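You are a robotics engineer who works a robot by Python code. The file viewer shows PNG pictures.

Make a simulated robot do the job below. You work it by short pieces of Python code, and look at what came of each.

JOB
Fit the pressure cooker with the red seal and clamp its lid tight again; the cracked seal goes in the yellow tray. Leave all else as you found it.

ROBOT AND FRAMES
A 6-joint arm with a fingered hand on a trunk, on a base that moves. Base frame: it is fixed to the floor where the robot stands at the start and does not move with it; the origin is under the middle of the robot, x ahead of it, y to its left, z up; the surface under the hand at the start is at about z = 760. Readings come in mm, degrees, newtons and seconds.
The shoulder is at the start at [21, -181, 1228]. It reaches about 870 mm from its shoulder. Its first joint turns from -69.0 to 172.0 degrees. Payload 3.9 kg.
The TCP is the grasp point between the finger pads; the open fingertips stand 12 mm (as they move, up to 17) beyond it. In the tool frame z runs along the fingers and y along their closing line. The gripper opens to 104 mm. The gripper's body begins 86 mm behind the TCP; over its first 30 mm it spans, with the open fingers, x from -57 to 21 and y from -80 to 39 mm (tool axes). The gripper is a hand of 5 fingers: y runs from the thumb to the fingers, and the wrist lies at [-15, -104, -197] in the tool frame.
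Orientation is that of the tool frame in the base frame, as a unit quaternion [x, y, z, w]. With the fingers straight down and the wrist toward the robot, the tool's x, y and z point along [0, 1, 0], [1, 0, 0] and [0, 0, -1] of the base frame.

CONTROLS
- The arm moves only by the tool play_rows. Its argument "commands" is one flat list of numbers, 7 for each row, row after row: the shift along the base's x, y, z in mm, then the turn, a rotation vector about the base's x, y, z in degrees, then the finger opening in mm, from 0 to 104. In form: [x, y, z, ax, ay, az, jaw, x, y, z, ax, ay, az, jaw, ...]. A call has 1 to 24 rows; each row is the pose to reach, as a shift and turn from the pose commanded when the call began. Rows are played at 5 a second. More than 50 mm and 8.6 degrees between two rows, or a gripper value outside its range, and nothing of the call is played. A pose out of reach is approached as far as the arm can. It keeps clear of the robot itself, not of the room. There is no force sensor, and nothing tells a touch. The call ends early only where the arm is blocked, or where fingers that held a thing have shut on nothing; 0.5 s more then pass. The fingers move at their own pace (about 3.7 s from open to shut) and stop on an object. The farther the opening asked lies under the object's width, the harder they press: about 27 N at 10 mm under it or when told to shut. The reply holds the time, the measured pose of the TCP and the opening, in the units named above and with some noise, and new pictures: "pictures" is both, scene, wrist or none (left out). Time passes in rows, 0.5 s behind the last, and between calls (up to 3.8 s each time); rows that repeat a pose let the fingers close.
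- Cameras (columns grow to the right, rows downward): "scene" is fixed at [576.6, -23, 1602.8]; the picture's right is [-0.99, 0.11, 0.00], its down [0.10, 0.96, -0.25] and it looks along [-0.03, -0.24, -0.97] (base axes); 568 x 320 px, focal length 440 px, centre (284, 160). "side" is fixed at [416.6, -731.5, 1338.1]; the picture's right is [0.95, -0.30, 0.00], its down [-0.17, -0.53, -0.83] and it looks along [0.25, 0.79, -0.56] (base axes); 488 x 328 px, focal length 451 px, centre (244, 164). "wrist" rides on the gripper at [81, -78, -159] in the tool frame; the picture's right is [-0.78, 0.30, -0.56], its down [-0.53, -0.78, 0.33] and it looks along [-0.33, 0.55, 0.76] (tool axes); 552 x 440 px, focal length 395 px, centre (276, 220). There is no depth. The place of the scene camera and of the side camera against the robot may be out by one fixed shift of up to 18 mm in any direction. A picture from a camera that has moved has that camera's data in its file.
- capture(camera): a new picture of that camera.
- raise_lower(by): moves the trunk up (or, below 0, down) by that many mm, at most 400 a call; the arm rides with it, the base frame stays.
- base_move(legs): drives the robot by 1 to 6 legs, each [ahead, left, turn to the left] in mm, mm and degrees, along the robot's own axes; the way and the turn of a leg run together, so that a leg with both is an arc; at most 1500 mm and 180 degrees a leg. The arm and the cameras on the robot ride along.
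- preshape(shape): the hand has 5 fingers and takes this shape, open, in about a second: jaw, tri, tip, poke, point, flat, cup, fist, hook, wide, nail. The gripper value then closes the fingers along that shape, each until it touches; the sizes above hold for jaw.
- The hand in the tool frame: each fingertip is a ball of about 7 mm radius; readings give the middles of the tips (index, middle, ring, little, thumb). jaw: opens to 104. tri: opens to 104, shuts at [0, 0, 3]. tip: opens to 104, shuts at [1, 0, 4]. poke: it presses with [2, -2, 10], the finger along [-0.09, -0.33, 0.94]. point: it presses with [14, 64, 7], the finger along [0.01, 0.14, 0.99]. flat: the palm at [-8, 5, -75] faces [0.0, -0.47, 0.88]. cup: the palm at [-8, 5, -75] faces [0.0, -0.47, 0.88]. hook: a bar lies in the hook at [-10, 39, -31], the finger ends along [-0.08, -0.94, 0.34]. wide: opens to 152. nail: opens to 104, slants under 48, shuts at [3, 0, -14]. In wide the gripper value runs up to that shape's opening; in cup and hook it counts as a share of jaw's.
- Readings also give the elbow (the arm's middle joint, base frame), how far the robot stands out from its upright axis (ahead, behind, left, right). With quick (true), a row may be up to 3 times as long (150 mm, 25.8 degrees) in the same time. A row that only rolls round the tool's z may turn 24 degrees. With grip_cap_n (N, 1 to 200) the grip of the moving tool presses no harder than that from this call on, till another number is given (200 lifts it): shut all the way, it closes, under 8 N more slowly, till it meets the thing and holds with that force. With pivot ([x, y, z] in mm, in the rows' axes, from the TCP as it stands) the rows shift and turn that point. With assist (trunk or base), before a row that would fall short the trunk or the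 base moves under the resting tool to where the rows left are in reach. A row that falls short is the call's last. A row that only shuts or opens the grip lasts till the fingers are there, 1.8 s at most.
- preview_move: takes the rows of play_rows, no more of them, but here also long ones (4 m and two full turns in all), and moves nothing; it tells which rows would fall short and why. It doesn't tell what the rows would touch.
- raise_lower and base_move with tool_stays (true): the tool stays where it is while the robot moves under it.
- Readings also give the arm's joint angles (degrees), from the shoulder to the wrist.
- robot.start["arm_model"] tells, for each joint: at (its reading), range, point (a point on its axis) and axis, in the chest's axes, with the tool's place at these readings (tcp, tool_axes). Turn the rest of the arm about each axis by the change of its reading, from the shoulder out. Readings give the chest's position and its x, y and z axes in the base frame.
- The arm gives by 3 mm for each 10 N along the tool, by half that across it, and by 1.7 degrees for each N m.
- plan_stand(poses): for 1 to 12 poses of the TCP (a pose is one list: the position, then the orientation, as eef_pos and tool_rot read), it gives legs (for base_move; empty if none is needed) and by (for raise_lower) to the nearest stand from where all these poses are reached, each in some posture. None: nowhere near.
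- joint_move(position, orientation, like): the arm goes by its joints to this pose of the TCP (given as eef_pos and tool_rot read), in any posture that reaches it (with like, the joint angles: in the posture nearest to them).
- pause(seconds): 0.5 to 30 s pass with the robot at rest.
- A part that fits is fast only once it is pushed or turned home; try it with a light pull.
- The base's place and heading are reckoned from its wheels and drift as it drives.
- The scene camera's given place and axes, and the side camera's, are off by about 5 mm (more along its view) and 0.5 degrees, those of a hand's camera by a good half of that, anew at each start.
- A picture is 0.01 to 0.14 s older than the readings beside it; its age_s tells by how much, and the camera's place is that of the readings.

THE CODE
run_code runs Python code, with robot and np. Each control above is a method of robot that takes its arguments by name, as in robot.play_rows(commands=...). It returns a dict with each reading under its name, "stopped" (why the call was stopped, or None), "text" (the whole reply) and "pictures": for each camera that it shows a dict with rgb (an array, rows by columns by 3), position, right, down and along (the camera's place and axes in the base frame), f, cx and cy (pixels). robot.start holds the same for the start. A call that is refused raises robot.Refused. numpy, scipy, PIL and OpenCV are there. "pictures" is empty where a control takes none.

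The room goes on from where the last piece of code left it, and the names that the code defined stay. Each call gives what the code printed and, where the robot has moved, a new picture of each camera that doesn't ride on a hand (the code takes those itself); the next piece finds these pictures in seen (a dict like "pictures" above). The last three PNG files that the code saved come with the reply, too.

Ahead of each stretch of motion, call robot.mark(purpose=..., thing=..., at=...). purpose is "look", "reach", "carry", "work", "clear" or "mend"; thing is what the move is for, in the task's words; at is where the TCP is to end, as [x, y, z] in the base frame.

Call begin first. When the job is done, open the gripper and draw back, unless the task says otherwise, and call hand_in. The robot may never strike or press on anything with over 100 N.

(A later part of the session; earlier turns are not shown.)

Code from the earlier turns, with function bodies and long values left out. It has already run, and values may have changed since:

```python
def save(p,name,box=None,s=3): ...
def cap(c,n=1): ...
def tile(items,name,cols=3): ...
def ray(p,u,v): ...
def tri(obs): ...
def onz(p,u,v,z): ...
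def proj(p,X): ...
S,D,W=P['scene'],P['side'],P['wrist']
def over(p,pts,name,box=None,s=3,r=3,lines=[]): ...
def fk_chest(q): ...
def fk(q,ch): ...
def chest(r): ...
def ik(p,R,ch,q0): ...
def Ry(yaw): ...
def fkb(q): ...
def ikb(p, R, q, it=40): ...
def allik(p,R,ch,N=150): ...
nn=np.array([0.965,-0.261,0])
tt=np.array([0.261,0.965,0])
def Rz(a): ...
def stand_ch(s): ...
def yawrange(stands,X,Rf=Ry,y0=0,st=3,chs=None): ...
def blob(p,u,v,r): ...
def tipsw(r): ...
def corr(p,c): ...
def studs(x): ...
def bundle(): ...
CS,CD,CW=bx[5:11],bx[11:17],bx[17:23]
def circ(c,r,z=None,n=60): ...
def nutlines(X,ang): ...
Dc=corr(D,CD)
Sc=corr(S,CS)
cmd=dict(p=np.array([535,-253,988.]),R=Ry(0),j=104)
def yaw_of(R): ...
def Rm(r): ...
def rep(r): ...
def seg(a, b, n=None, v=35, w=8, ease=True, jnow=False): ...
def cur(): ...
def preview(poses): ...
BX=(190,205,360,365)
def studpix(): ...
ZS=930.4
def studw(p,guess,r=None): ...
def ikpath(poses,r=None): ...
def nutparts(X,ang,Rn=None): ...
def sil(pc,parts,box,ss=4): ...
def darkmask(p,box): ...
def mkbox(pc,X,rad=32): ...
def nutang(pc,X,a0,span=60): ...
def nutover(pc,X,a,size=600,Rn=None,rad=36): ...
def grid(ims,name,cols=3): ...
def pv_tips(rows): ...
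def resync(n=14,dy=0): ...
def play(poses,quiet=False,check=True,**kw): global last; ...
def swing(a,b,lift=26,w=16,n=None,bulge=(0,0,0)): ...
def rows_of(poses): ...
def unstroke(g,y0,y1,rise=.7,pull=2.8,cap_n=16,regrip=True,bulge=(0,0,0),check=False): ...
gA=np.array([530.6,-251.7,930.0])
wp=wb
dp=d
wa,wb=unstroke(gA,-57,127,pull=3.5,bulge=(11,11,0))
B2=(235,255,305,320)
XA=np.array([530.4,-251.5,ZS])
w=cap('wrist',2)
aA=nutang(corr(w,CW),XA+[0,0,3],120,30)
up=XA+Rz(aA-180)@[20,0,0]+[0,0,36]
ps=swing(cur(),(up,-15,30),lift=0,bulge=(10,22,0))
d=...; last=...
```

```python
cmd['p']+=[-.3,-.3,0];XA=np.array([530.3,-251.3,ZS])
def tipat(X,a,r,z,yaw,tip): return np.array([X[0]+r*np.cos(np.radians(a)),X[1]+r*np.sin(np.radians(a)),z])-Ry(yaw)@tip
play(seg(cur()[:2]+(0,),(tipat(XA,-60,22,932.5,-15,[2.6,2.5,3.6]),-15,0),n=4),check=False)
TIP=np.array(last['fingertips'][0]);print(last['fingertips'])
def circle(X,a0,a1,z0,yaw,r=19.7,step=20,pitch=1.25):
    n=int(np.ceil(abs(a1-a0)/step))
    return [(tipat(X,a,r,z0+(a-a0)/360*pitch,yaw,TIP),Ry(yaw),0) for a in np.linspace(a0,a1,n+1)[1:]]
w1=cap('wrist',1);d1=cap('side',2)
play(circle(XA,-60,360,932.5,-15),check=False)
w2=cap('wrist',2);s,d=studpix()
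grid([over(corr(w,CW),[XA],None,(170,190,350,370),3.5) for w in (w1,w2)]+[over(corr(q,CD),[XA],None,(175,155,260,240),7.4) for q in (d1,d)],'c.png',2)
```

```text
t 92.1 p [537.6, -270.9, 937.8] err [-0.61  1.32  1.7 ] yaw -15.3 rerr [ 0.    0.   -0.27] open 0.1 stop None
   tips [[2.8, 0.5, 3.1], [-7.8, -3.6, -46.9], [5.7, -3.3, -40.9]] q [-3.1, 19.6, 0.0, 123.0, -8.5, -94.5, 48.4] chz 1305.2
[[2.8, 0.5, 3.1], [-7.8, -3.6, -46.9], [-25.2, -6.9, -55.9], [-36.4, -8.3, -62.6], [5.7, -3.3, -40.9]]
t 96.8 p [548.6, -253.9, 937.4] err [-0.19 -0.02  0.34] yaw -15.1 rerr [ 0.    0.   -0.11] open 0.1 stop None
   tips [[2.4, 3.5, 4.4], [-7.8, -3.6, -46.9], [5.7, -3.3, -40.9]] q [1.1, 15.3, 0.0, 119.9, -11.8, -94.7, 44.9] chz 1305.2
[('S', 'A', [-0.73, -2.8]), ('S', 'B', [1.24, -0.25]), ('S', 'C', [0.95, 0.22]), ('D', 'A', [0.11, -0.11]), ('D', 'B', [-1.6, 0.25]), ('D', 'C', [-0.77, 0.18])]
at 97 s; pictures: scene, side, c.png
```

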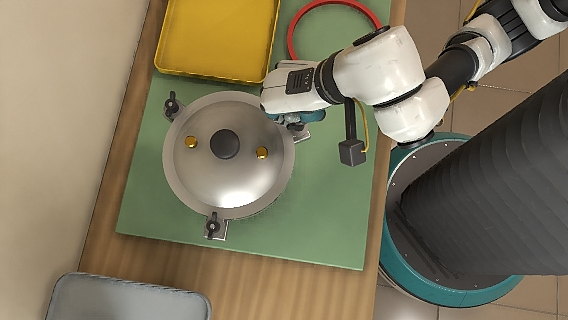

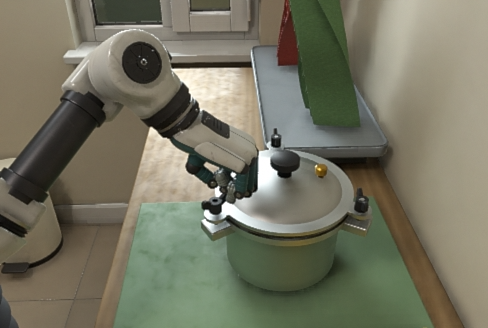

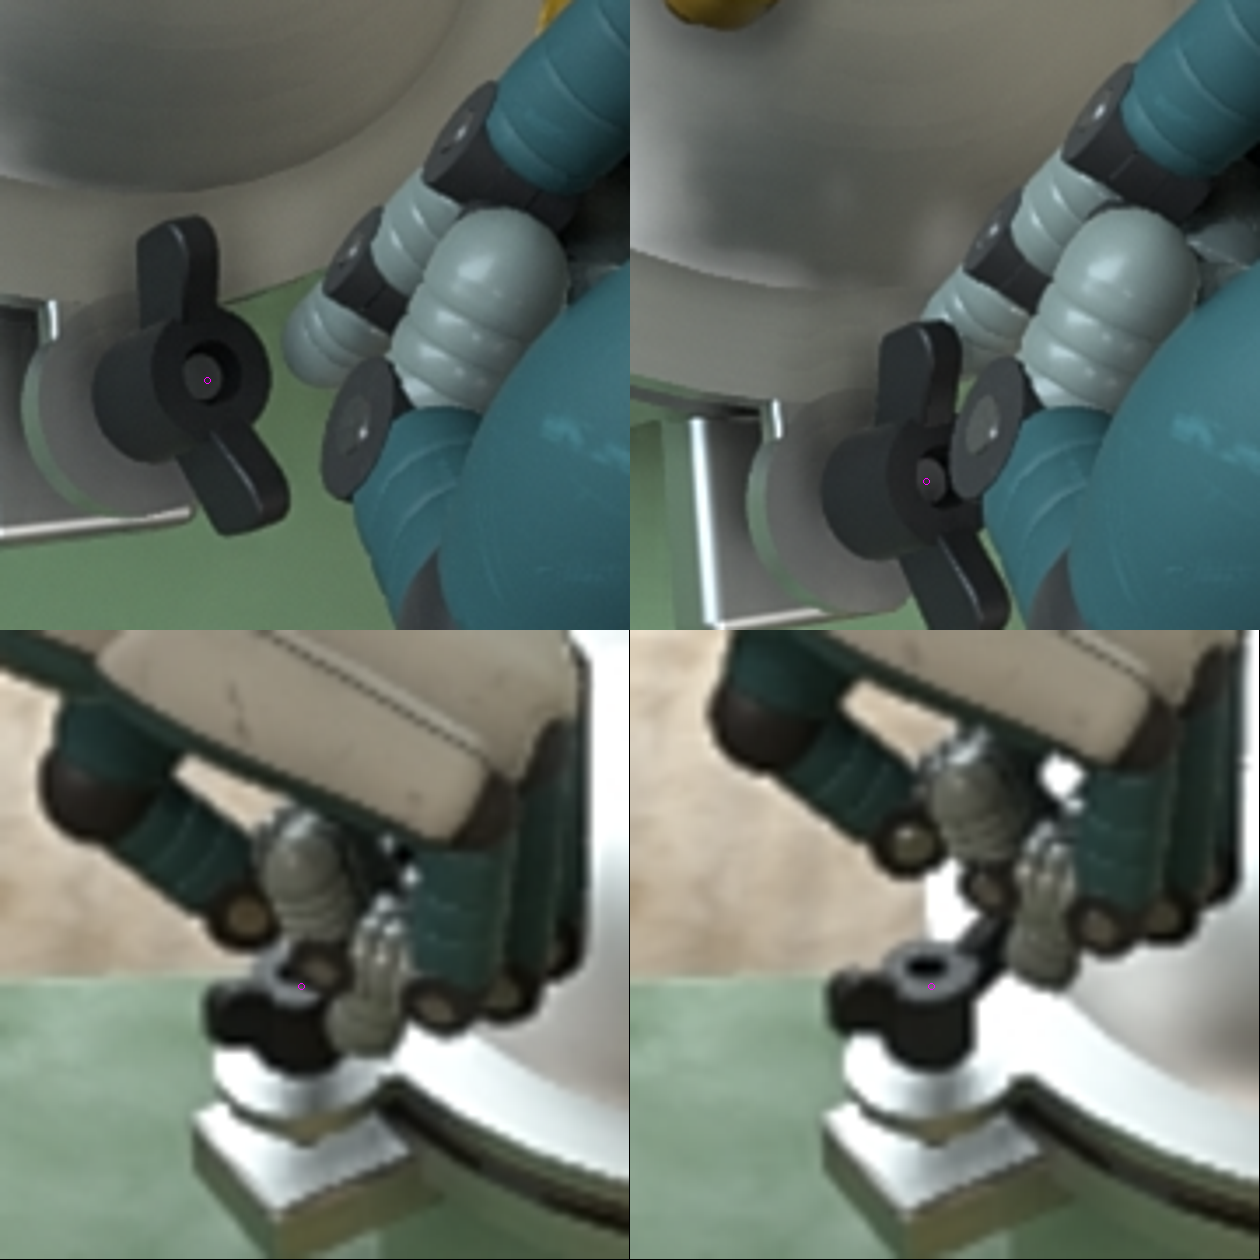

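```python
def hole(p,u,v,r=3.6):
    q=dict(p);q['rgb']=255-np.minimum(p['rgb'],90);return blob(q,u,v,r)
print(hole(d,215.1,200.5))
TIP=np.array([2.6,1.5,3.6])
play(circle(XA,0,720,933.0,-15,r=20,step=30),check=False)
w3=cap('wrist',2);dp=d;s,d=studpix();print(hole(d,215.1,199.5))
grid([over(corr(w,CW),[XA],None,(170,230,350,410),3.5) for w in (w2,w3)]+[over(corr(q,CD),[XA],None,(190,180,240,230),12.6) for q in (dp,d)],'c.png',2)
```

```text
(np.float64(215.18), np.float64(200.57))
t 102.2 p [546.1, -250.8, 938.9] err [-2.08  2.62 -0.2 ] yaw -15.1 rerr [ 0.    0.   -0.11] open 0.1 stop None
   tips [[2.4, 0.1, 3.0], [-7.8, -3.6, -46.9], [5.7, -3.3, -40.9]] q [1.2, 14.7, 0.0, 120.0, -12.3, -95.0, 44.6] chz 1305.5
[('S', 'A', [-0.46, -2.14]), ('S', 'B', [1.24, -0.25]), ('S', 'C', [0.99, 0.19]), ('D', 'A', [0.21, -0.96]), ('D', 'B', [-1.59, 0.25]), ('D', 'C', [-0.85, 0.2])]
(np.float64(215.35), np.float64(199.81))
at 102 s; pictures: scene, side, c.png
```

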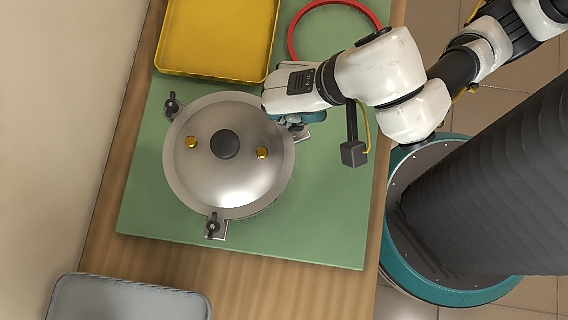

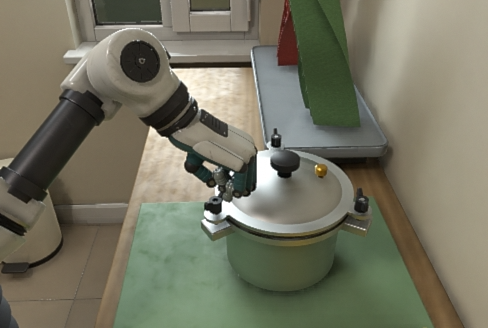

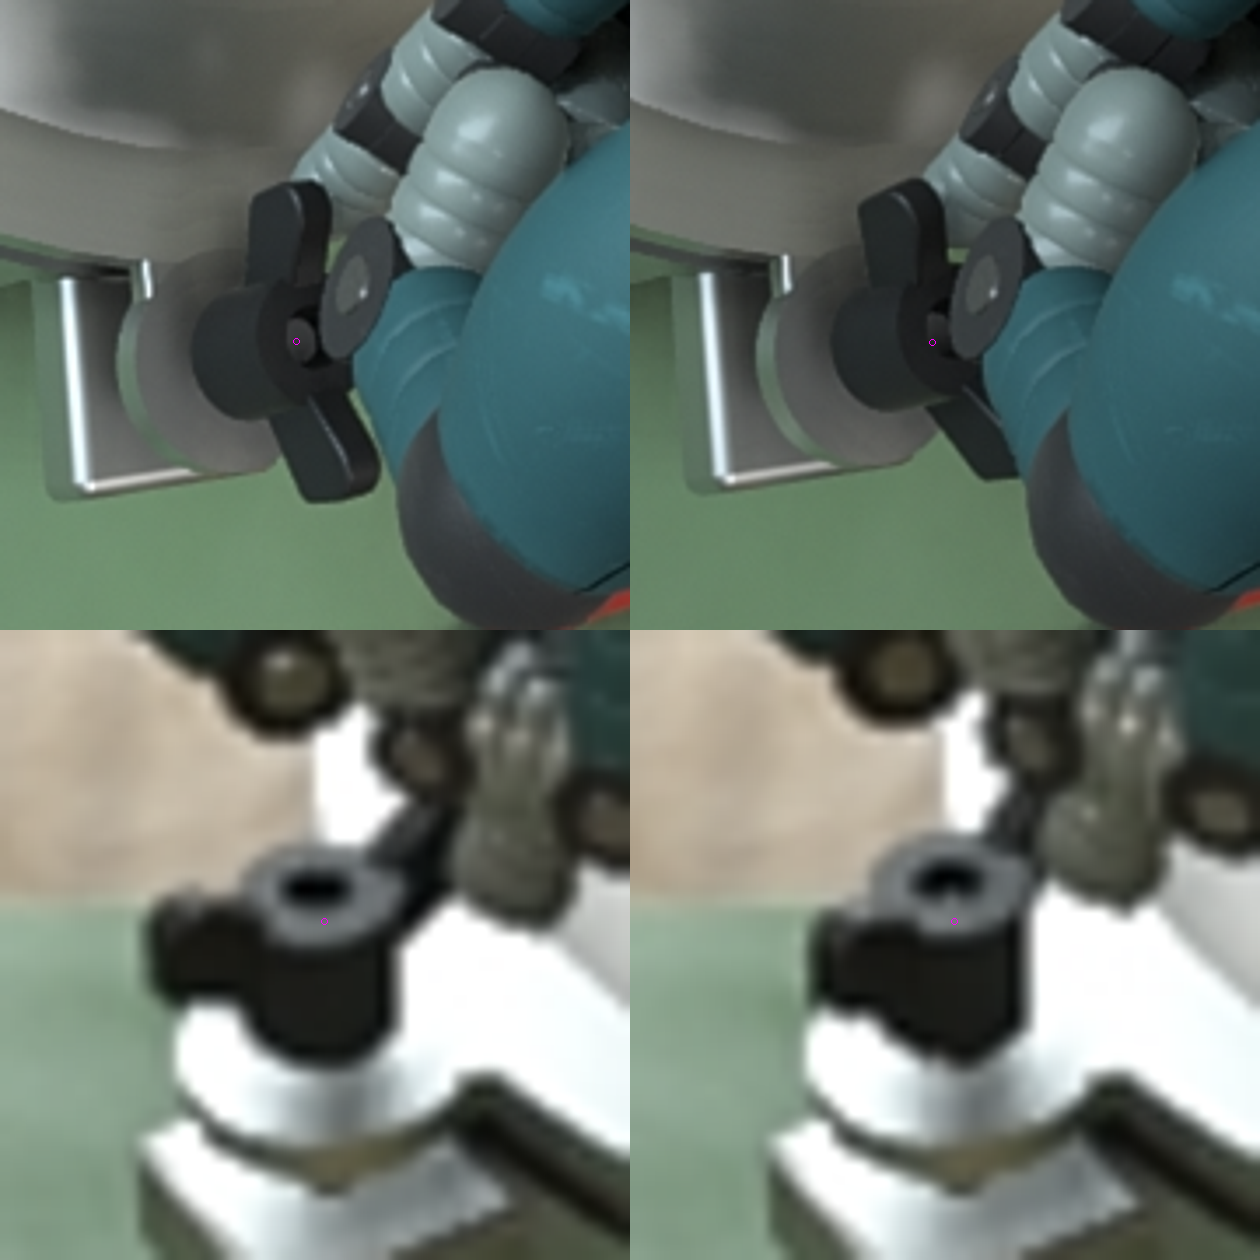

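```python
play(circle(XA,0,360,934.0,-15,r=19.5,step=22.5),check=False)
w4=cap('wrist',2);dp=d;s,d=studpix();print(hole(d,215.1,199.5))
grid([over(corr(w,CW),[XA],None,(170,230,350,410),3.5) for w in (w3,w4)]+[over(corr(q,CD),[XA],None,(190,180,240,230),12.6) for q in (dp,d)],'c.png',2)
```

```text
t 105.9 p [547.3, -254.9, 939.0] err [-0.38 -1.48  0.15] yaw -15.1 rerr [ 0.    0.   -0.11] open 0.1 stop None
   tips [[2.4, 0.1, 3.0], [-7.8, -3.6, -46.9], [5.7, -3.3, -40.9]] q [0.9, 15.0, 0.0, 120.3, -12.0, -95.0, 44.8] chz 1305.5
[('S', 'A', [-0.48, -2.9]), ('S', 'B', [1.24, -0.25]), ('S', 'C', [0.98, 0.19]), ('D', 'A', [0.22, -0.96]), ('D', 'B', [-1.6, 0.25]), ('D', 'C', [-0.85, 0.2])]
(np.float64(215.36), np.float64(199.82))
at 106 s; pictures: scene, side, c.png
```

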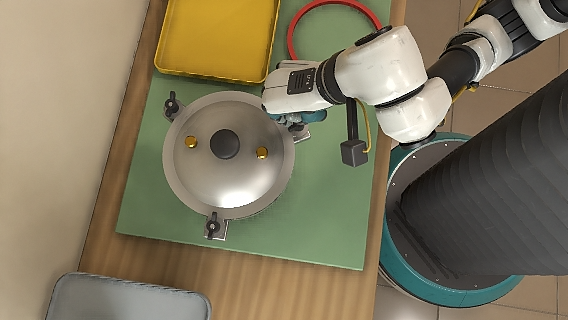

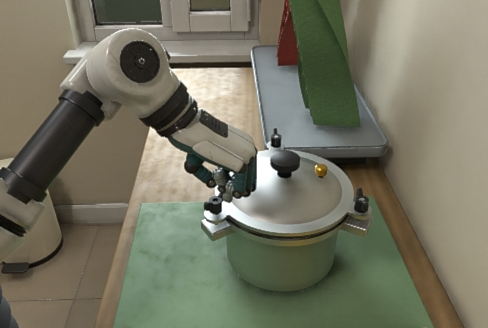

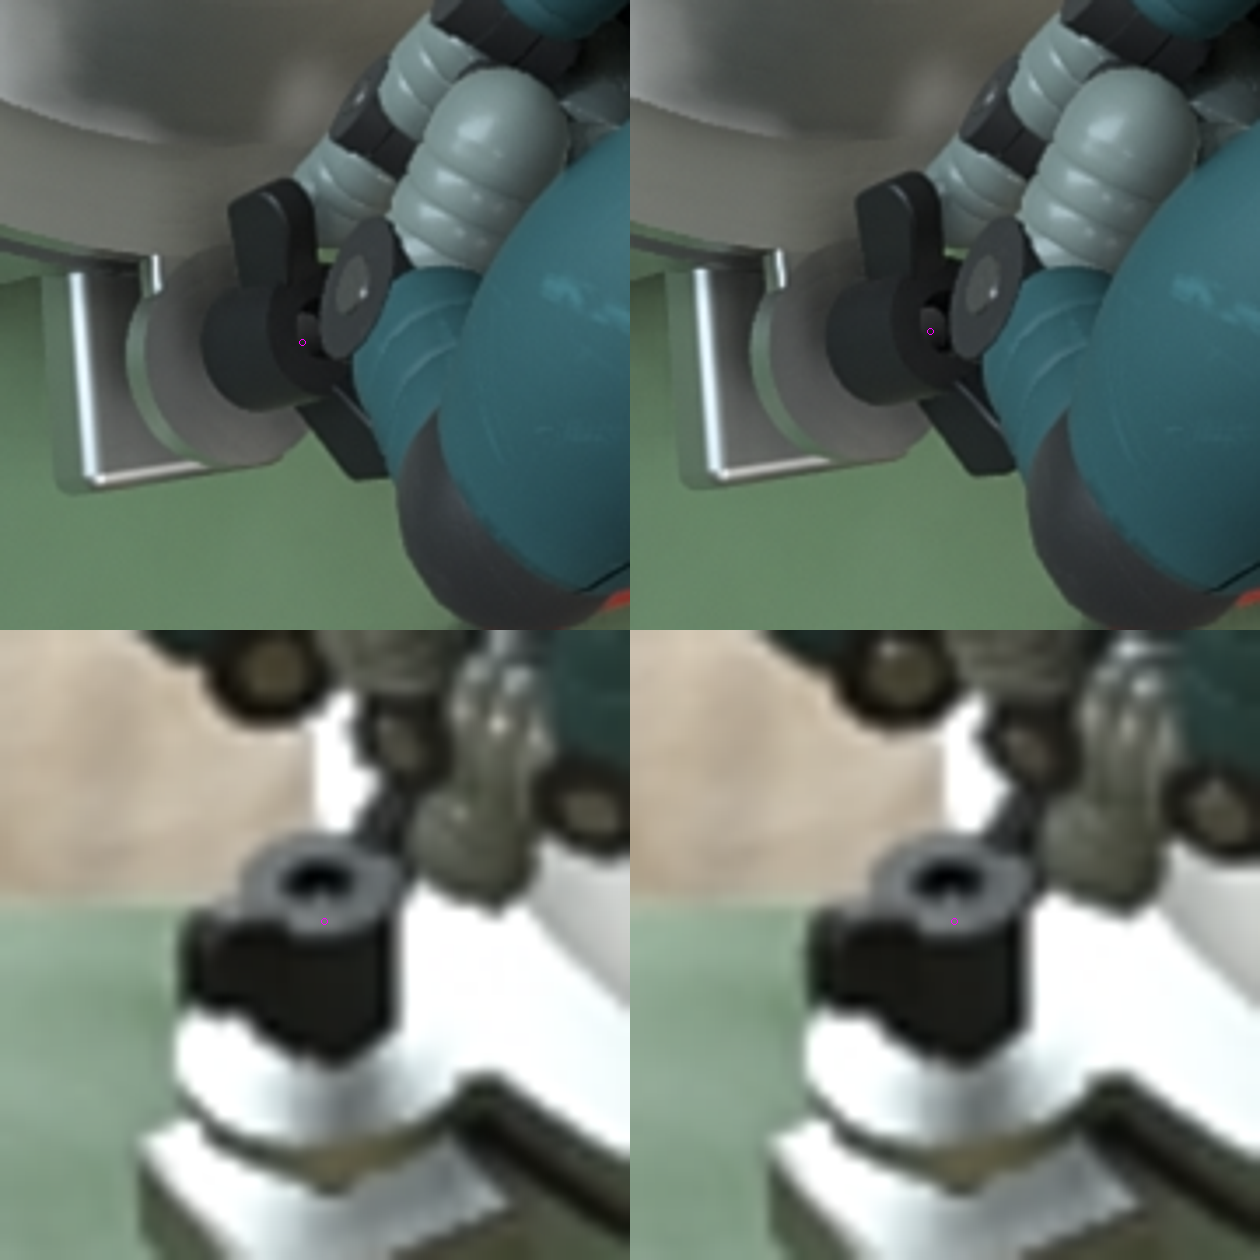

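```python
print(np.abs(d['rgb'].astype(int)-dp['rgb'])[198:216,202:222].mean(2).round().astype(int))
robot.mark(purpose='reach',thing='near wing nut',at=(XA+[0,0,2]).tolist())
play(seg(cur(),(XA+[14,-8,44],-40,0),n=4),check=False)
last=robot.preshape(shape='tri');cmd['j']=104
w=cap('wrist',1);aA=nutang(corr(w,CW),XA+[0,0,5],-50,30);print(aA)
gA=XA+[0,0,2.0]
m=(gA+[0,0,26],aA,30)
play(seg(cur(),m,n=9,jnow=True,ease=False)+seg(m,(gA,aA,30),n=5,ease=False),check=False)
w2=cap('wrist',2)
grid([nutover(corr(q,CW),XA+[0,0,5],aA) for q in (w,w2)],'c.png')
```

```text
[[ 0  0  0  0  0  0  1  1  1  0  1  0  0  1  0  1  0  1  1  2]
 [ 0  1  0  1  1  1  0  0  0  0  0  1  1  1  1  1  0  1  2  4]
 [ 0  1  1  1  1  2  1  1  0  0  0  0  0  1  0  1  0  1  5  3]
 [ 1  2  1 16 22  5  3  4  4  3  0  1  1  1  0  0  0  0  4 18]
 [ 1  2 19 18  9  5 26 17 12  7  0  2  1  1  1  1  1  1  0  2]
 [ 3  3 23  9  2  9 17  9  5  3  1  3  0  0  1  2  0  1  1  1]
 [ 2 12 15  2  6 14  3  1  1  1  0  2  1  1  2  1  1  2  1  1]
 [ 1 25 15  0  7  6  0  0  1  0  1  3  1  1  0  0  0  1  0  1]
 [ 0 22 13  1  2  1  0  0  0  2  0  1  2  0  0  0  0  1  0  1]
 [ 3 30 17  2  1  2  0  1  0  1  0  0  0  1  1  1  1  0  0  0]
 [ 0 14 10  1  1  2  1  1  0  1  1  1  1  1  1  1  1  0  1  0]
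 [ 2  1  4  0  1  0  1  1  1  2  1  1  0  1  0  0  0  0  2  1]
 [ 0  2  4  1  1 16  3  1  1  2  1  1  1  1  0  0  0  1  0  0]
 [ 0  1  1  0  4 27  6  0  1  0  0  0  1  0  0  0  1  1  1  0]
 [ 0  0  0  0  0  0  0  1  1  1  1  1  1  1  0  0  1  0  0  1]
 [ 1  0  0  0  0  1  0  0  0  1  1  2  6  2  0  1  0  2  1  1]
 [ 2  1  0  0  1  0  0  0  0  0  0  0  8  3  1  0  0  0  0  0]
 [ 0  2  0  0  0  0  0  0  1  0  2  1  0  2  1  1  0  0  0  1]]
t 107.0 p [544.5, -260.1, 975.0] err [ 0.2 -0.8  0.6] yaw -40.3 rerr [ 0.2  -0.16 -0.31] open 0.1 stop None
   tips [[2.4, 0.1, 3.0], [-7.8, -3.6, -46.9], [5.7, -3.3, -40.9]] q [10.4, 8.5, 0.0, 116.1, -27.9, -109.8, 56.6] chz 1305.6
-50.0
t 111.3 p [530.6, -249.9, 931.9] err [ 0.3  1.4 -0.5] yaw -50.1 rerr [-0.04  0.11 -0.12] open 29.8 stop None
   tips [[9.1, 21.7, 3.7], [-8.5, 22.6, 4.3], [0.1, -23.6, 3.2]] q [8.6, 3.0, 0.0, 109.5, -35.2, -107.1, 66.2] chz 1305.6
at 111 s; pictures: scene, side, c.png
```

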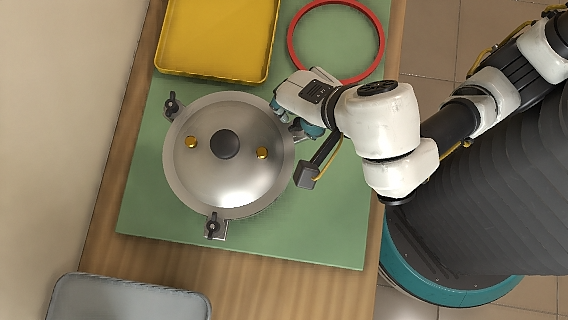

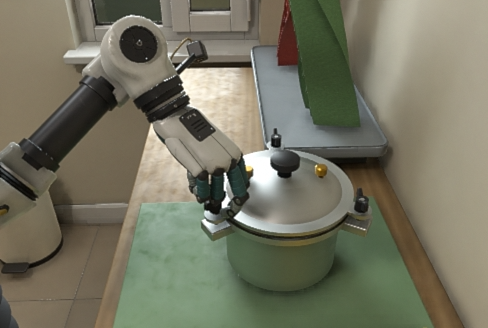

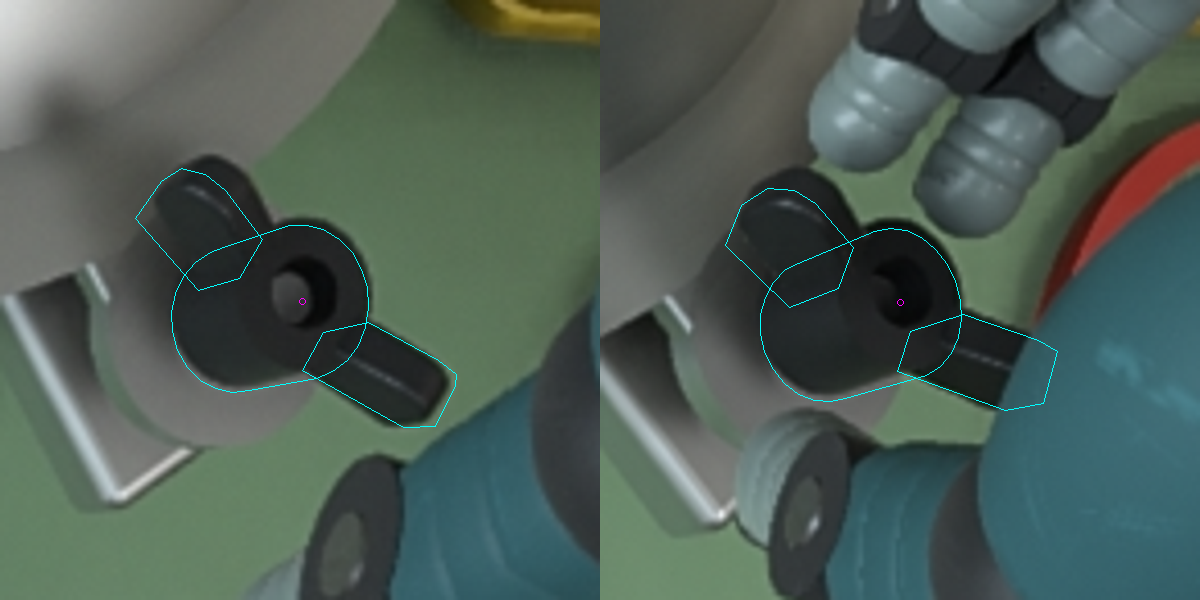

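```python
play([(cmd['p'],cmd['R'],0)],grip_cap_n=12)
wa=cap('wrist',1)
robot.mark(purpose='carry',thing='near wing nut',at=[450,-170,778])
play(seg(cur(),(gA+[0.2,0.2,5],-35,0),n=3,ease=False),check=False)
wb=cap('wrist',1);wc=wb
if last['eef_pos'][2]>gA[2]+2.8:
    play(seg(cur(),(gA+[0.2,0.2,28],-15,0),n=4,ease=False),check=False)
    wc=cap('wrist',2)
s,d=studpix()
tile([(wa,BX,4),(wb,BX,4),(wc,BX,4),(d,(185,160,265,235),8.5)],'c.png',2)
```

```text
t 113.0 p [530.3, -249.7, 931.8] err [ 0.   1.6 -0.6] yaw -50.1 rerr [-0.04  0.11 -0.12] open 11.5 stop None
   tips [[8.6, 10.9, 4.4], [-9.4, 12.3, 3.2], [0.3, -12.9, 3.2]] q [8.6, 3.0, 0.0, 109.5, -35.2, -107.1, 66.2] chz 1306.1
t 114.1 p [529.9, -250.1, 936.7] err [-0.6  1.  -0.7] yaw -35.1 rerr [ 0.05  0.15 -0.08] open 10.7 stop None
   tips [[8.0, 11.4, 4.0], [-9.1, 11.4, 3.1], [0.8, -12.7, 3.6]] q [4.8, 5.7, 0.0, 115.7, -28.1, -101.9, 55.2] chz 1306.1
t 115.5 p [529.9, -250.6, 961.1] err [-0.6  0.5  0.7] yaw -15.4 rerr [ 0.09  0.07 -0.37] open 10.9 stop None
   tips [[9.4, 12.0, 4.4], [-9.3, 12.0, 2.8], [-0.5, -13.2, 2.8]] q [1.4, 13.4, 0.0, 124.9, -13.6, -99.9, 43.0] chz 1305.0
[('S', 'A', [0.98, 1.61]), ('S', 'B', [1.22, -0.23]), ('S', 'C', [0.94, 0.11]), ('D', 'A', [-1.01, -0.67]), ('D', 'B', [-1.61, 0.24]), ('D', 'C', [-0.78, 0.16])]
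at 115 s; pictures: scene, side, c.png
```

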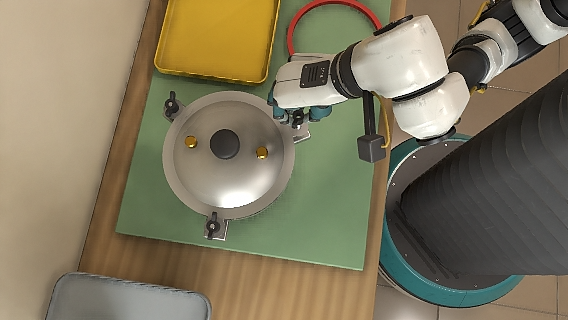

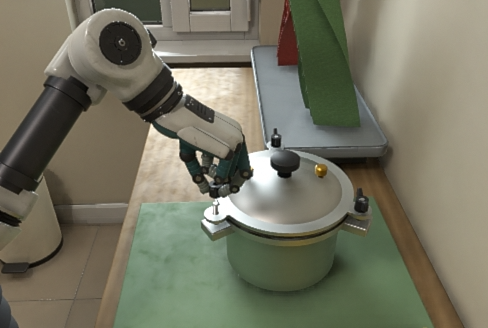

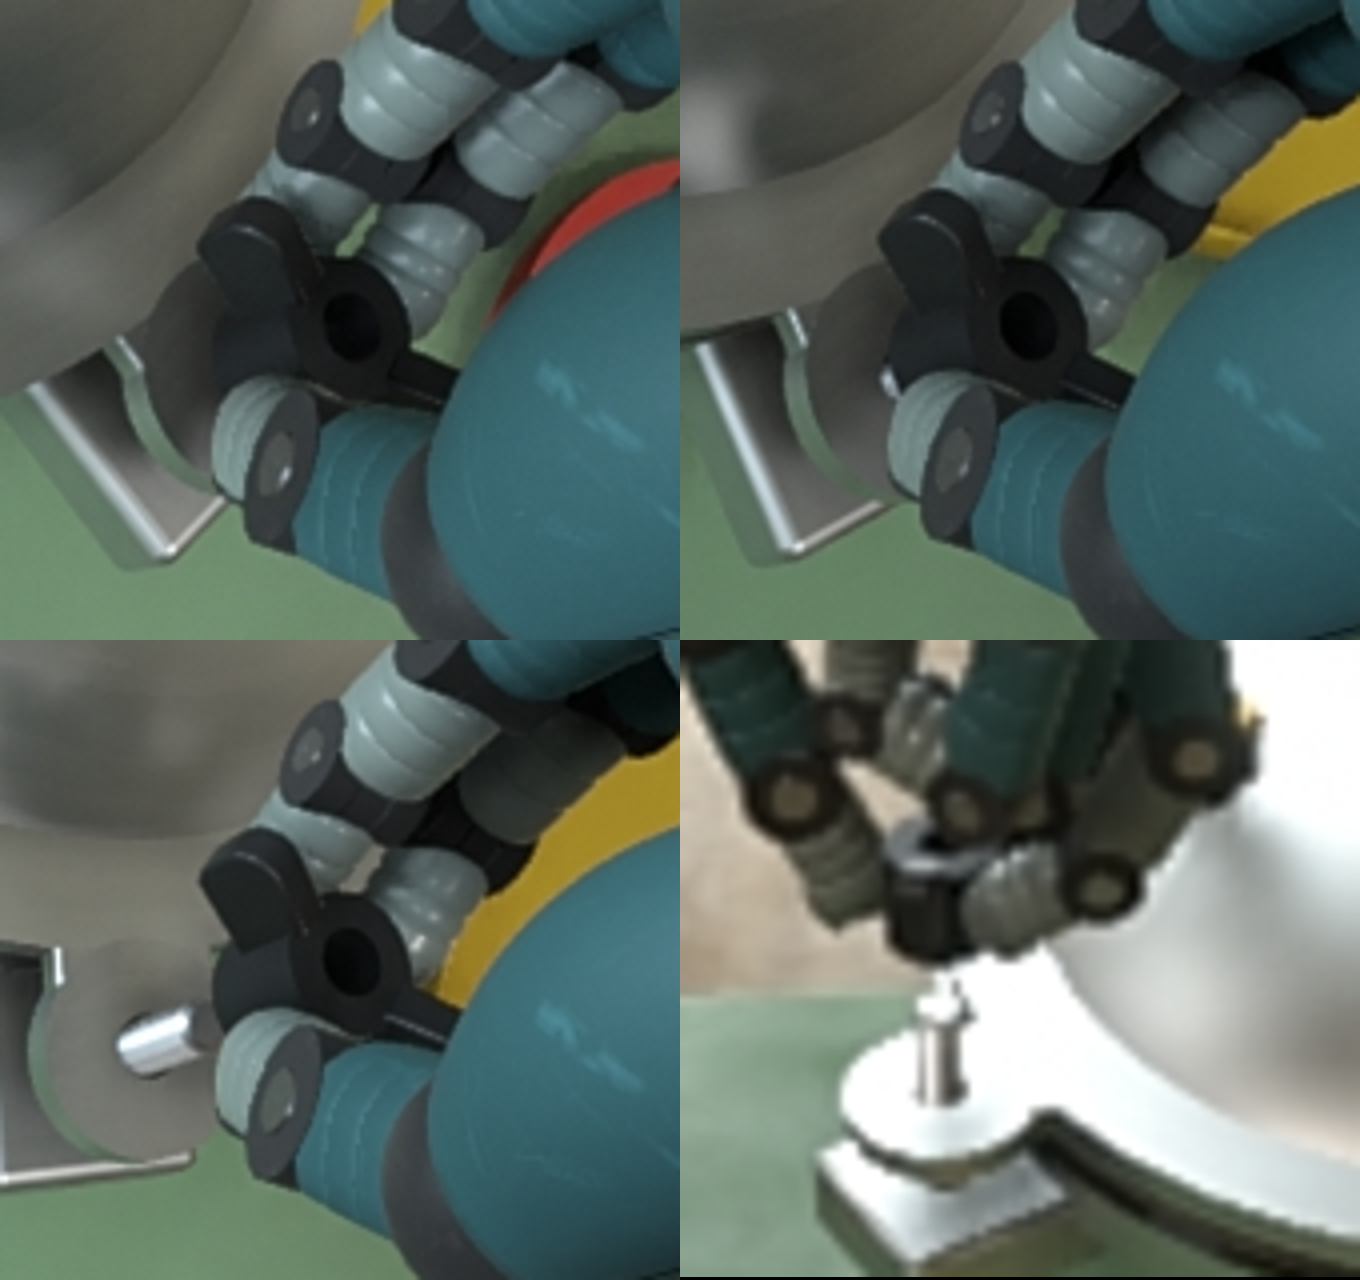

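```python
WNUT=wc
tile([(s,(105,220,135,250),16),(s,(348,252,378,282),16),(s,(365,0,410,45),10.6),(d,(358,185,388,215),16),(d,(126,190,156,220),16)],'c.png',3)
```

```text
at 115 s; pictures: c.png
```

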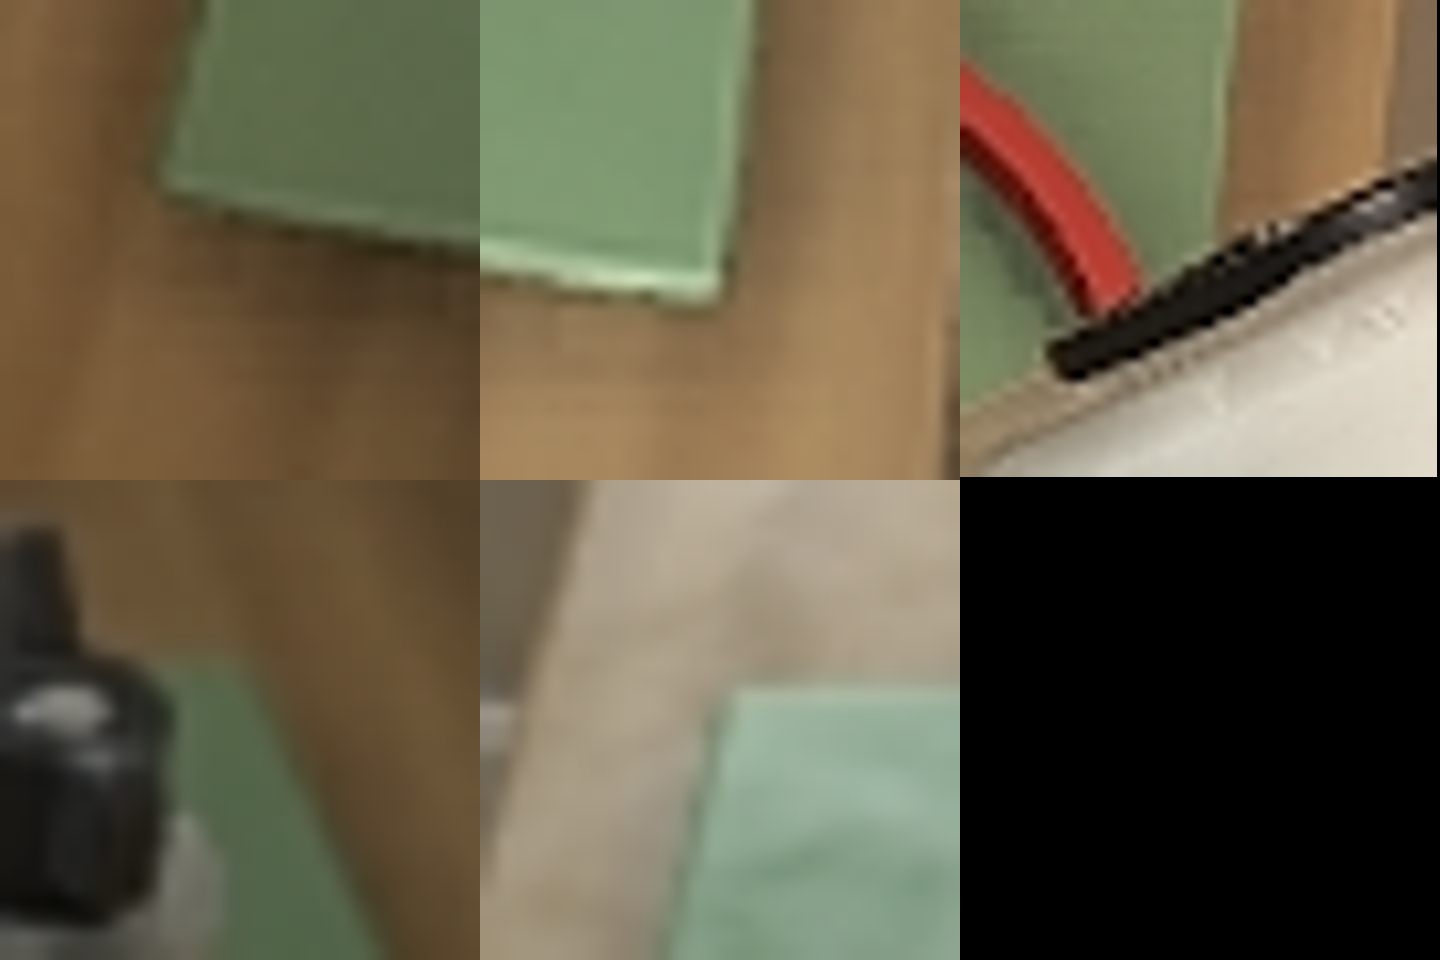

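```python
print(tri([(Sc,115.3,232.0),(Dc,373.2,196.2)]),tri([(Sc,363.0,270.3),(Dc,141.5,202.9)]))
# counter edge: scene vs side
for z in (750,755,760,765):
    print(z,[onz(Sc,*uv,z)@nn for uv in ((377,270),(405.3,10))],[onz(Dc,*uv,z)@nn for uv in ((132.5,190),(126,216))],[onz(corr(W,CW),*uv,z)@nn for uv in ((0,264),(185,422.5))])
def spline(pts,n,jaw):
    # pts: list of (p,yaw); smooth path, eased
    from scipy.interpolate import PchipInterpolator
    V=np.array([np.r_[p,y] for p,y in pts]);L=np.r_[0,np.cumsum(np.maximum(np.linalg.norm(np.diff(V[:,:3],axis=0),axis=1),4*np.abs(np.diff(V[:,3]))))]
    u=np.linspace(0,1,n+1)[1:];u=u*.35+.65*(1-np.cos(np.pi*u))/2
    return [(v[:3],Ry(v[3]),jaw) for v in PchipInterpolator(L,V)(u*L[-1])]
NPOS={k:nn*n_+tt*t_ for k,(n_,t_) in dict(A=(490,-150),B=(485,-55),C=(490,40)).items()}
print(NPOS)
for k in NPOS:
  for y in (-15,-45):
    ps=spline([cur()[:2],(NPOS[k]+[0,0,950],y),(NPOS[k]+[0,0,783],y)],12,0);print(k,y,ikpath(ps)[[5,8,11]])
```

```text
(array([ 879.07, -131.47,  771.96]), array([0.66, 0.66])) (array([435.72, -15.34, 771.88]), array([0.35, 0.35]))
750 [np.float64(394.84378298629997), np.float64(392.0103927339878)] [np.float64(392.70627750504036), np.float64(393.8492247264336)] [np.float64(397.91848930405865), np.float64(399.87020858733786)]
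755 [np.float64(395.85531574689), np.float64(393.038818109666)] [np.float64(394.4701219328669), np.float64(395.6031636132312)] [np.float64(397.01869097450526), np.float64(398.94251806189163)]
760 [np.float64(396.86684850748), np.float64(394.06724348534414)] [np.float64(396.2339663606934), np.float64(397.35710250002865)] [np.float64(396.1188926449518), np.float64(398.01482753644535)]
765 [np.float64(397.8783812680701), np.float64(395.0956688610224)] [np.float64(397.99781078851987), np.float64(399.11104138682623)] [np.float64(395.2190943153984), np.float64(397.08713701099913)]
{'A': array([ 433.7 , -272.64,    0.  ]), 'B': array([ 453.67, -179.66,    0.  ]), 'C': array([483.29, -89.29,   0.  ])}
A -15 [[-15.   -17.86   7.54 138.24 -19.95 -93.96  43.16   0.  ]
 [-15.   -23.44   5.42 125.32 -22.47 -76.4   48.95   0.  ]
 [-15.   -24.14   4.25 112.03 -25.45 -63.4   54.49   0.  ]]
A -45 [[ -45.     -7.22   -3.63  129.46  -40.71 -105.43   57.3     0.  ]
 [ -45.    -14.21   -3.16  118.22  -38.38  -91.28   68.93    0.  ]
 [ -45.    -16.08   -2.38  105.24  -38.34  -79.74   78.32    0.  ]]
B -15 [[-15.    -3.44 -17.55 126.12 -39.66 -88.33  28.28   0.  ]
 [-15.   -10.31 -13.7  115.23 -37.04 -74.79  39.52   0.  ]
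 [-15.   -12.32 -10.5  102.85 -37.34 -63.74  49.33   0.  ]]
B -45 [[-45.     3.08 -20.74 115.81 -56.73 -97.66  54.99   0.  ]
 [-45.    -3.17 -17.22 105.79 -52.08 -87.82  67.55   0.  ]
 [-45.    -5.1  -13.88  93.65 -49.94 -79.03  78.53   0.  ]]
C -15 [[-15.     7.9  -23.   111.25 -51.04 -84.47  30.58  39.39]
 [-15.     1.86 -23.   101.98 -47.71 -73.99  41.16   2.21]
 [-15.    -0.29 -18.23  88.28 -47.08 -63.09  53.33   0.  ]]
C -45 [[-45.    13.97 -23.    99.32 -63.86 -96.31  61.77  39.7 ]
 [-45.     8.9  -23.    90.32 -59.43 -88.19  72.81   8.28]
 [-45.     7.42 -19.62  76.78 -56.54 -79.38  84.97   0.  ]]
at 115 s; pictures: none, as the robot has not moved
```

```python
ZM=772
NPOS=dict(A=(np.array([440,-295,0.]),-25),B=(np.array([455,-205,0.]),-15),C=(np.array([482,-118,0.]),20))
for k,(p,y) in NPOS.items():
    ps=spline([cur()[:2],(p+[20,0,940],y),(p+[0,0,850],y),(p+[0,0,790],y)],12,0);print(k,y,ikpath(ps)[[3,5,8,11]])
def safe(ps):
    a=ikpath(ps);ok=a[:,-1].max()<.2 and a[:,2].max()<70 and a[:,4].max()<143
    if not ok: print(a);raise RuntimeError('ik')
    return ps
p,y=NPOS['A']
robot.mark(purpose='carry',thing='near wing nut',at=(p+[0,0,786]).tolist())
play(safe(spline([cur()[:2],(p+[30,12,945],y),(p+[0,0,850],y),(p+[0,0,792],y)],12,0)+seg((p+[0,0,792],y,0),(p+[0,0,786],y,0),n=3,ease=False)),check=False)
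w=cap('wrist',2);s=cap('scene',2);d=cap('side',2)
grid([nutover(corr(w,CW),p+[0,0,790],y-8,rad=45),nutover(corr(d,CD),p+[0,0,790],y-8,rad=45)],'c.png')
```

```text
A -25 [[ -24.3   -12.39   16.53  133.99  -15.91 -101.     55.22    0.  ]
 [ -25.    -18.08   12.59  132.49  -19.94  -94.18   56.34    0.  ]
 [ -25.    -23.07    7.96  120.24  -24.57  -77.53   60.95    0.  ]
 [ -25.    -23.22    6.78  111.98  -26.58  -69.72   64.26    0.  ]]
B -15 [[-15.    -1.6   -5.7  126.45 -30.21 -94.26  33.05   0.  ]
 [-15.    -7.34  -8.58 124.47 -32.13 -86.53  35.09   0.  ]
 [-15.   -13.39  -7.67 113.89 -32.53 -72.34  43.82   0.  ]
 [-15.   -14.28  -6.46 106.43 -33.2  -65.49  48.95   0.  ]]
C 20 [[ 12.49   5.43  -3.33 123.03 -13.35 -91.95  12.11   0.  ]
 [ 20.     4.39  -8.57 121.71 -13.26 -88.36   3.85   0.  ]
 [ 20.    -4.97  -9.21 112.3  -13.71 -69.85   6.7    0.  ]
 [ 20.    -6.42  -7.73 103.33 -13.5  -59.79   9.67   0.  ]]
t 118.8 p [440.1, -293.9, 788.2] err [0.1 1.1 2.2] yaw -25.2 rerr [-0.04 -0.16 -0.16] open 10.8 stop None
   tips [[8.5, 10.9, 4.8], [-9.3, 12.0, 2.8], [-1.2, -12.7, 3.6]] q [-22.8, 5.5, 0.0, 111.5, -27.9, -69.5, 64.1] chz 1304.9
at 119 s; pictures: scene, side, c.png
```

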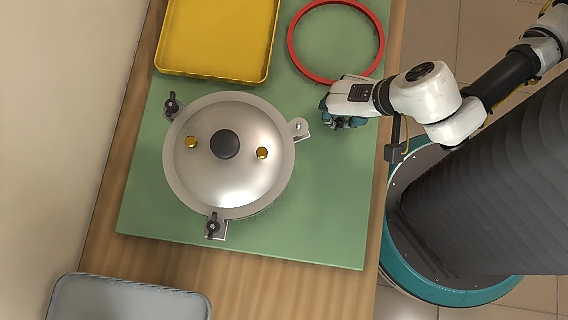

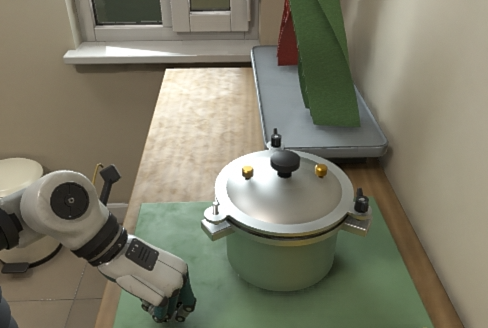

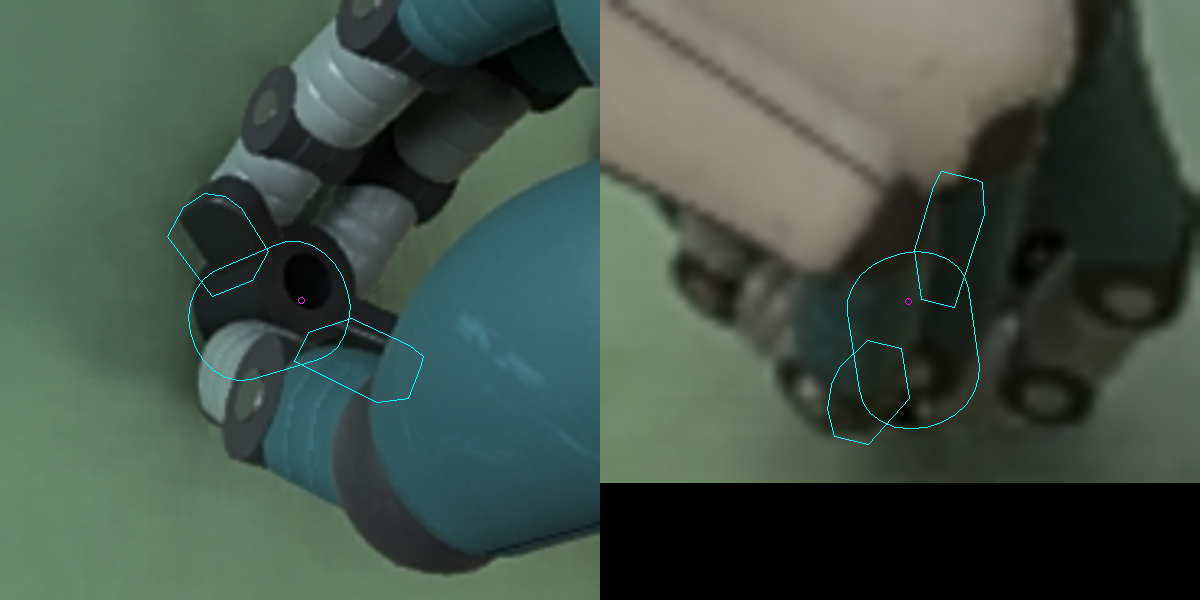

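```python
robot.mark(purpose='clear',thing='near wing nut',at=(p+[0,0,830]).tolist())
play([(cmd['p'],cmd['R'],30)])
wNA=cap('wrist',2)
XB=onz(Sc,*blob(s,170.4,104.1,3.5),ZS);XC=onz(Sc,*blob(s,212.4,226.2,3.5),ZS);print(XB,XC)
gB=XB+[0,0,-2.5]
robot.mark(purpose='reach',thing='far wing nut',at=gB.tolist())
play(safe(spline([cur()[:2],(p+[0,0,860],y),(p+[25,-5,950],y),(p+[110,-10,980],-20),(gB+[-25,0,45],-15),(gB+[0,0,22],-15),(gB,-15)],22,30)),check=False)
w=cap('wrist',2);X,_=studw(w,XB);a=nutang(corr(w,CW),X,-15,30);print(X,a)
grid([nutover(corr(wNA,CW),p+[0,0,791],y-8,rad=45),nutover(corr(w,CW),X,a,rad=45)],'c.png')
```

```text
t 120.8 p [439.4, -293.9, 786.9] err [-0.6  1.1  0.9] yaw -25.3 rerr [-0.1  -0.06 -0.32] open 31.3 stop None
   tips [[8.9, 22.1, 3.3], [-9.4, 22.0, 3.0], [0.5, -23.7, 3.0]] q [-22.5, 5.5, 0.0, 111.2, -27.9, -69.5, 64.1] chz 1304.9
[ 730.16 -304.83  930.4 ] [ 676.08 -104.13  930.4 ]
t 125.7 p [731.5, -305.3, 929.0] err [ 1.34 -0.47  1.1 ] yaw -15.3 rerr [ 0.14 -0.18 -0.27] open 31.3 stop None
   tips [[8.9, 22.1, 3.3], [-9.4, 22.0, 3.0], [0.5, -23.7, 3.0]] q [25.0, 27.0, 0.0, 79.5, 1.4, -76.4, 40.2] chz 1305.6
[ 730.6  -303.94  930.4 ] -11.0
at 126 s; pictures: scene, side, c.png
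```

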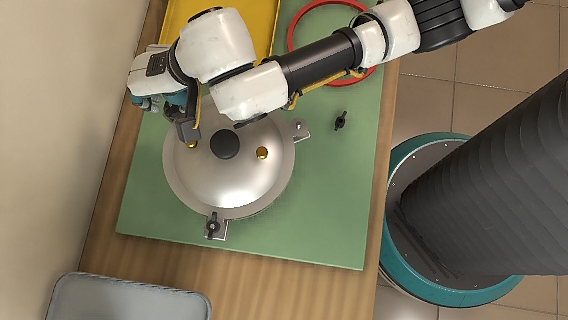

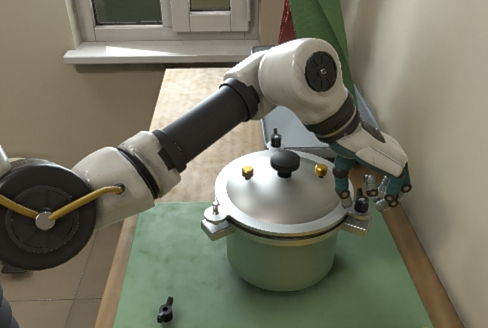

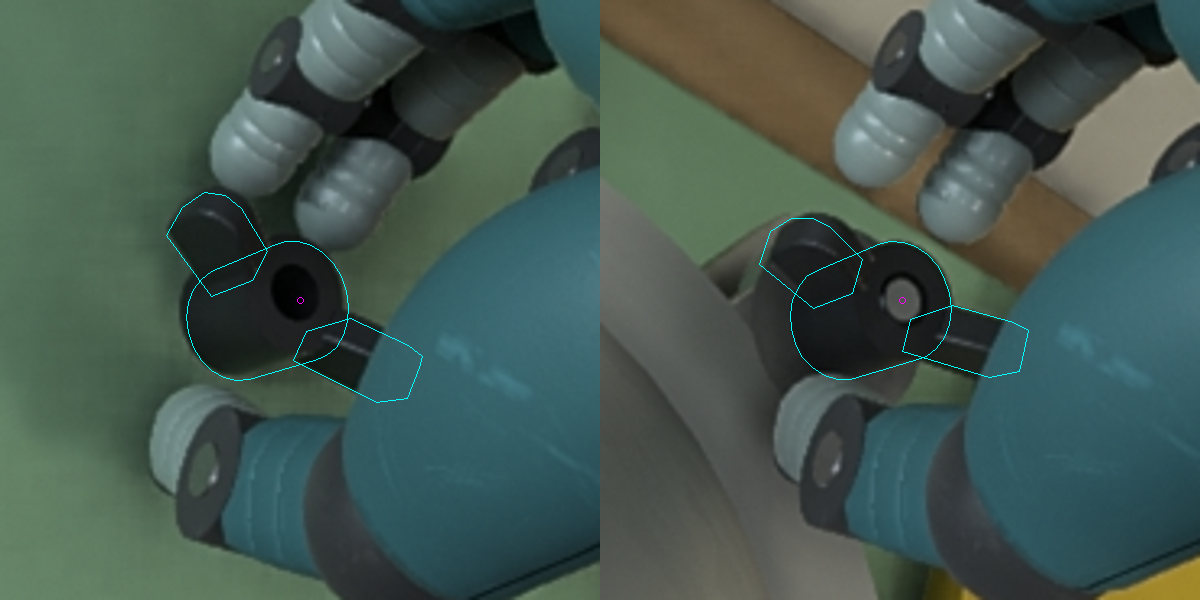

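```python
cmd['p']+=[0,.3,.4]
XB=np.array([730.2,-304.4,ZS]);gB=XB+[0,0,-2.3]
print(ikpath([(gB,Ry(y),0) for y in range(-15,86,10)]))
robot.mark(purpose='work',thing='far wing nut: unscrew',at=gB.tolist())
play([(cmd['p'],cmd['R'],0)],grip_cap_n=25)
wa=cap('wrist',1)
play(safe(seg(cur(),(gB+[0,0,.3],76,0),w=7)),check=False)
wb=cap('wrist',1)
play([(cmd['p'],cmd['R'],30)])
w=cap('wrist',2);X,_=studw(w,XB);a=nutang(corr(w,CW),X,65,30);print(X,a);s,d=studpix()
grid([nutover(corr(q,CW),X,a,rad=45) for q in (wa,wb,w)],'c.png')
```

```text
[[-15.    24.84  27.46  79.06   2.23 -75.79  39.91   0.  ]
 [ -5.    23.06  30.38  81.01  10.23 -72.66  30.93   0.  ]
 [  5.    21.93  33.31  81.88  18.88 -69.89  21.24   0.  ]
 [ 15.    21.6   36.06  81.6   27.98 -67.82  10.57   0.  ]
 [ 25.    22.26  38.38  80.08  37.21 -66.9   -1.21   0.  ]
 [ 35.    24.06  40.07  77.18  45.98 -67.53 -13.97   0.  ]
 [ 45.    27.13  40.95  72.75  53.52 -69.94 -27.37   0.  ]
 [ 55.    31.54  40.95  66.63  58.99 -74.04 -41.01   0.  ]
 [ 65.    37.43  40.12  58.47  61.75 -79.31 -54.79   0.  ]
 [ 75.    45.38  38.53  47.08  61.13 -84.81 -69.3    0.  ]
 [ 85.    60.28  35.89  24.02  54.14 -87.45 -88.59   1.74]]
t 128.0 p [730.5, -303.0, 927.3] err [ 0.34  1.53 -1.  ] yaw -15.1 rerr [-0.02 -0.16 -0.11] open 8.5 stop None
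   tips [[8.9, 6.8, 3.5], [-9.3, 9.3, 4.2], [1.2, -15.7, 2.0]] q [24.8, 27.0, 0.0, 79.7, 1.4, -76.3, 40.3] chz 1305.6
t 131.3 p [733.2, -301.5, 929.2] err [3.  2.9 0.8] yaw 75.9 rerr [ 0.34 -0.04 -0.14] open 4.1 stop None
   tips [[9.9, 7.8, 4.6], [-8.5, 6.2, 3.7], [-5.1, -13.8, 2.7]] q [45.3, 38.3, 0.0, 48.3, 61.3, -85.5, -69.1] chz 1305.6
t 133.6 p [729.0, -306.5, 929.4] err [-1.2 -2.1  1. ] yaw 75.7 rerr [ 0.13  0.1  -0.25] open 32.2 stop None
   tips [[9.0, 22.2, 4.6], [-8.2, 22.3, 3.3], [0.6, -22.8, 2.9]] q [44.3, 38.8, 0.0, 49.4, 61.8, -85.7, -68.5] chz 1304.3
[ 731.09 -303.91  930.4 ] 79.0
[('S', 'A', [-1.29, -0.61]), ('S', 'B', [-0.09, 0.9]), ('S', 'C', [1.63, 0.61]), ('D', 'A', [-0.98, -0.62]), ('D', 'B', [-1.25, -0.42]), ('D', 'C', [-1.66, 0.19])]
at 134 s; pictures: scene, side, c.png
```

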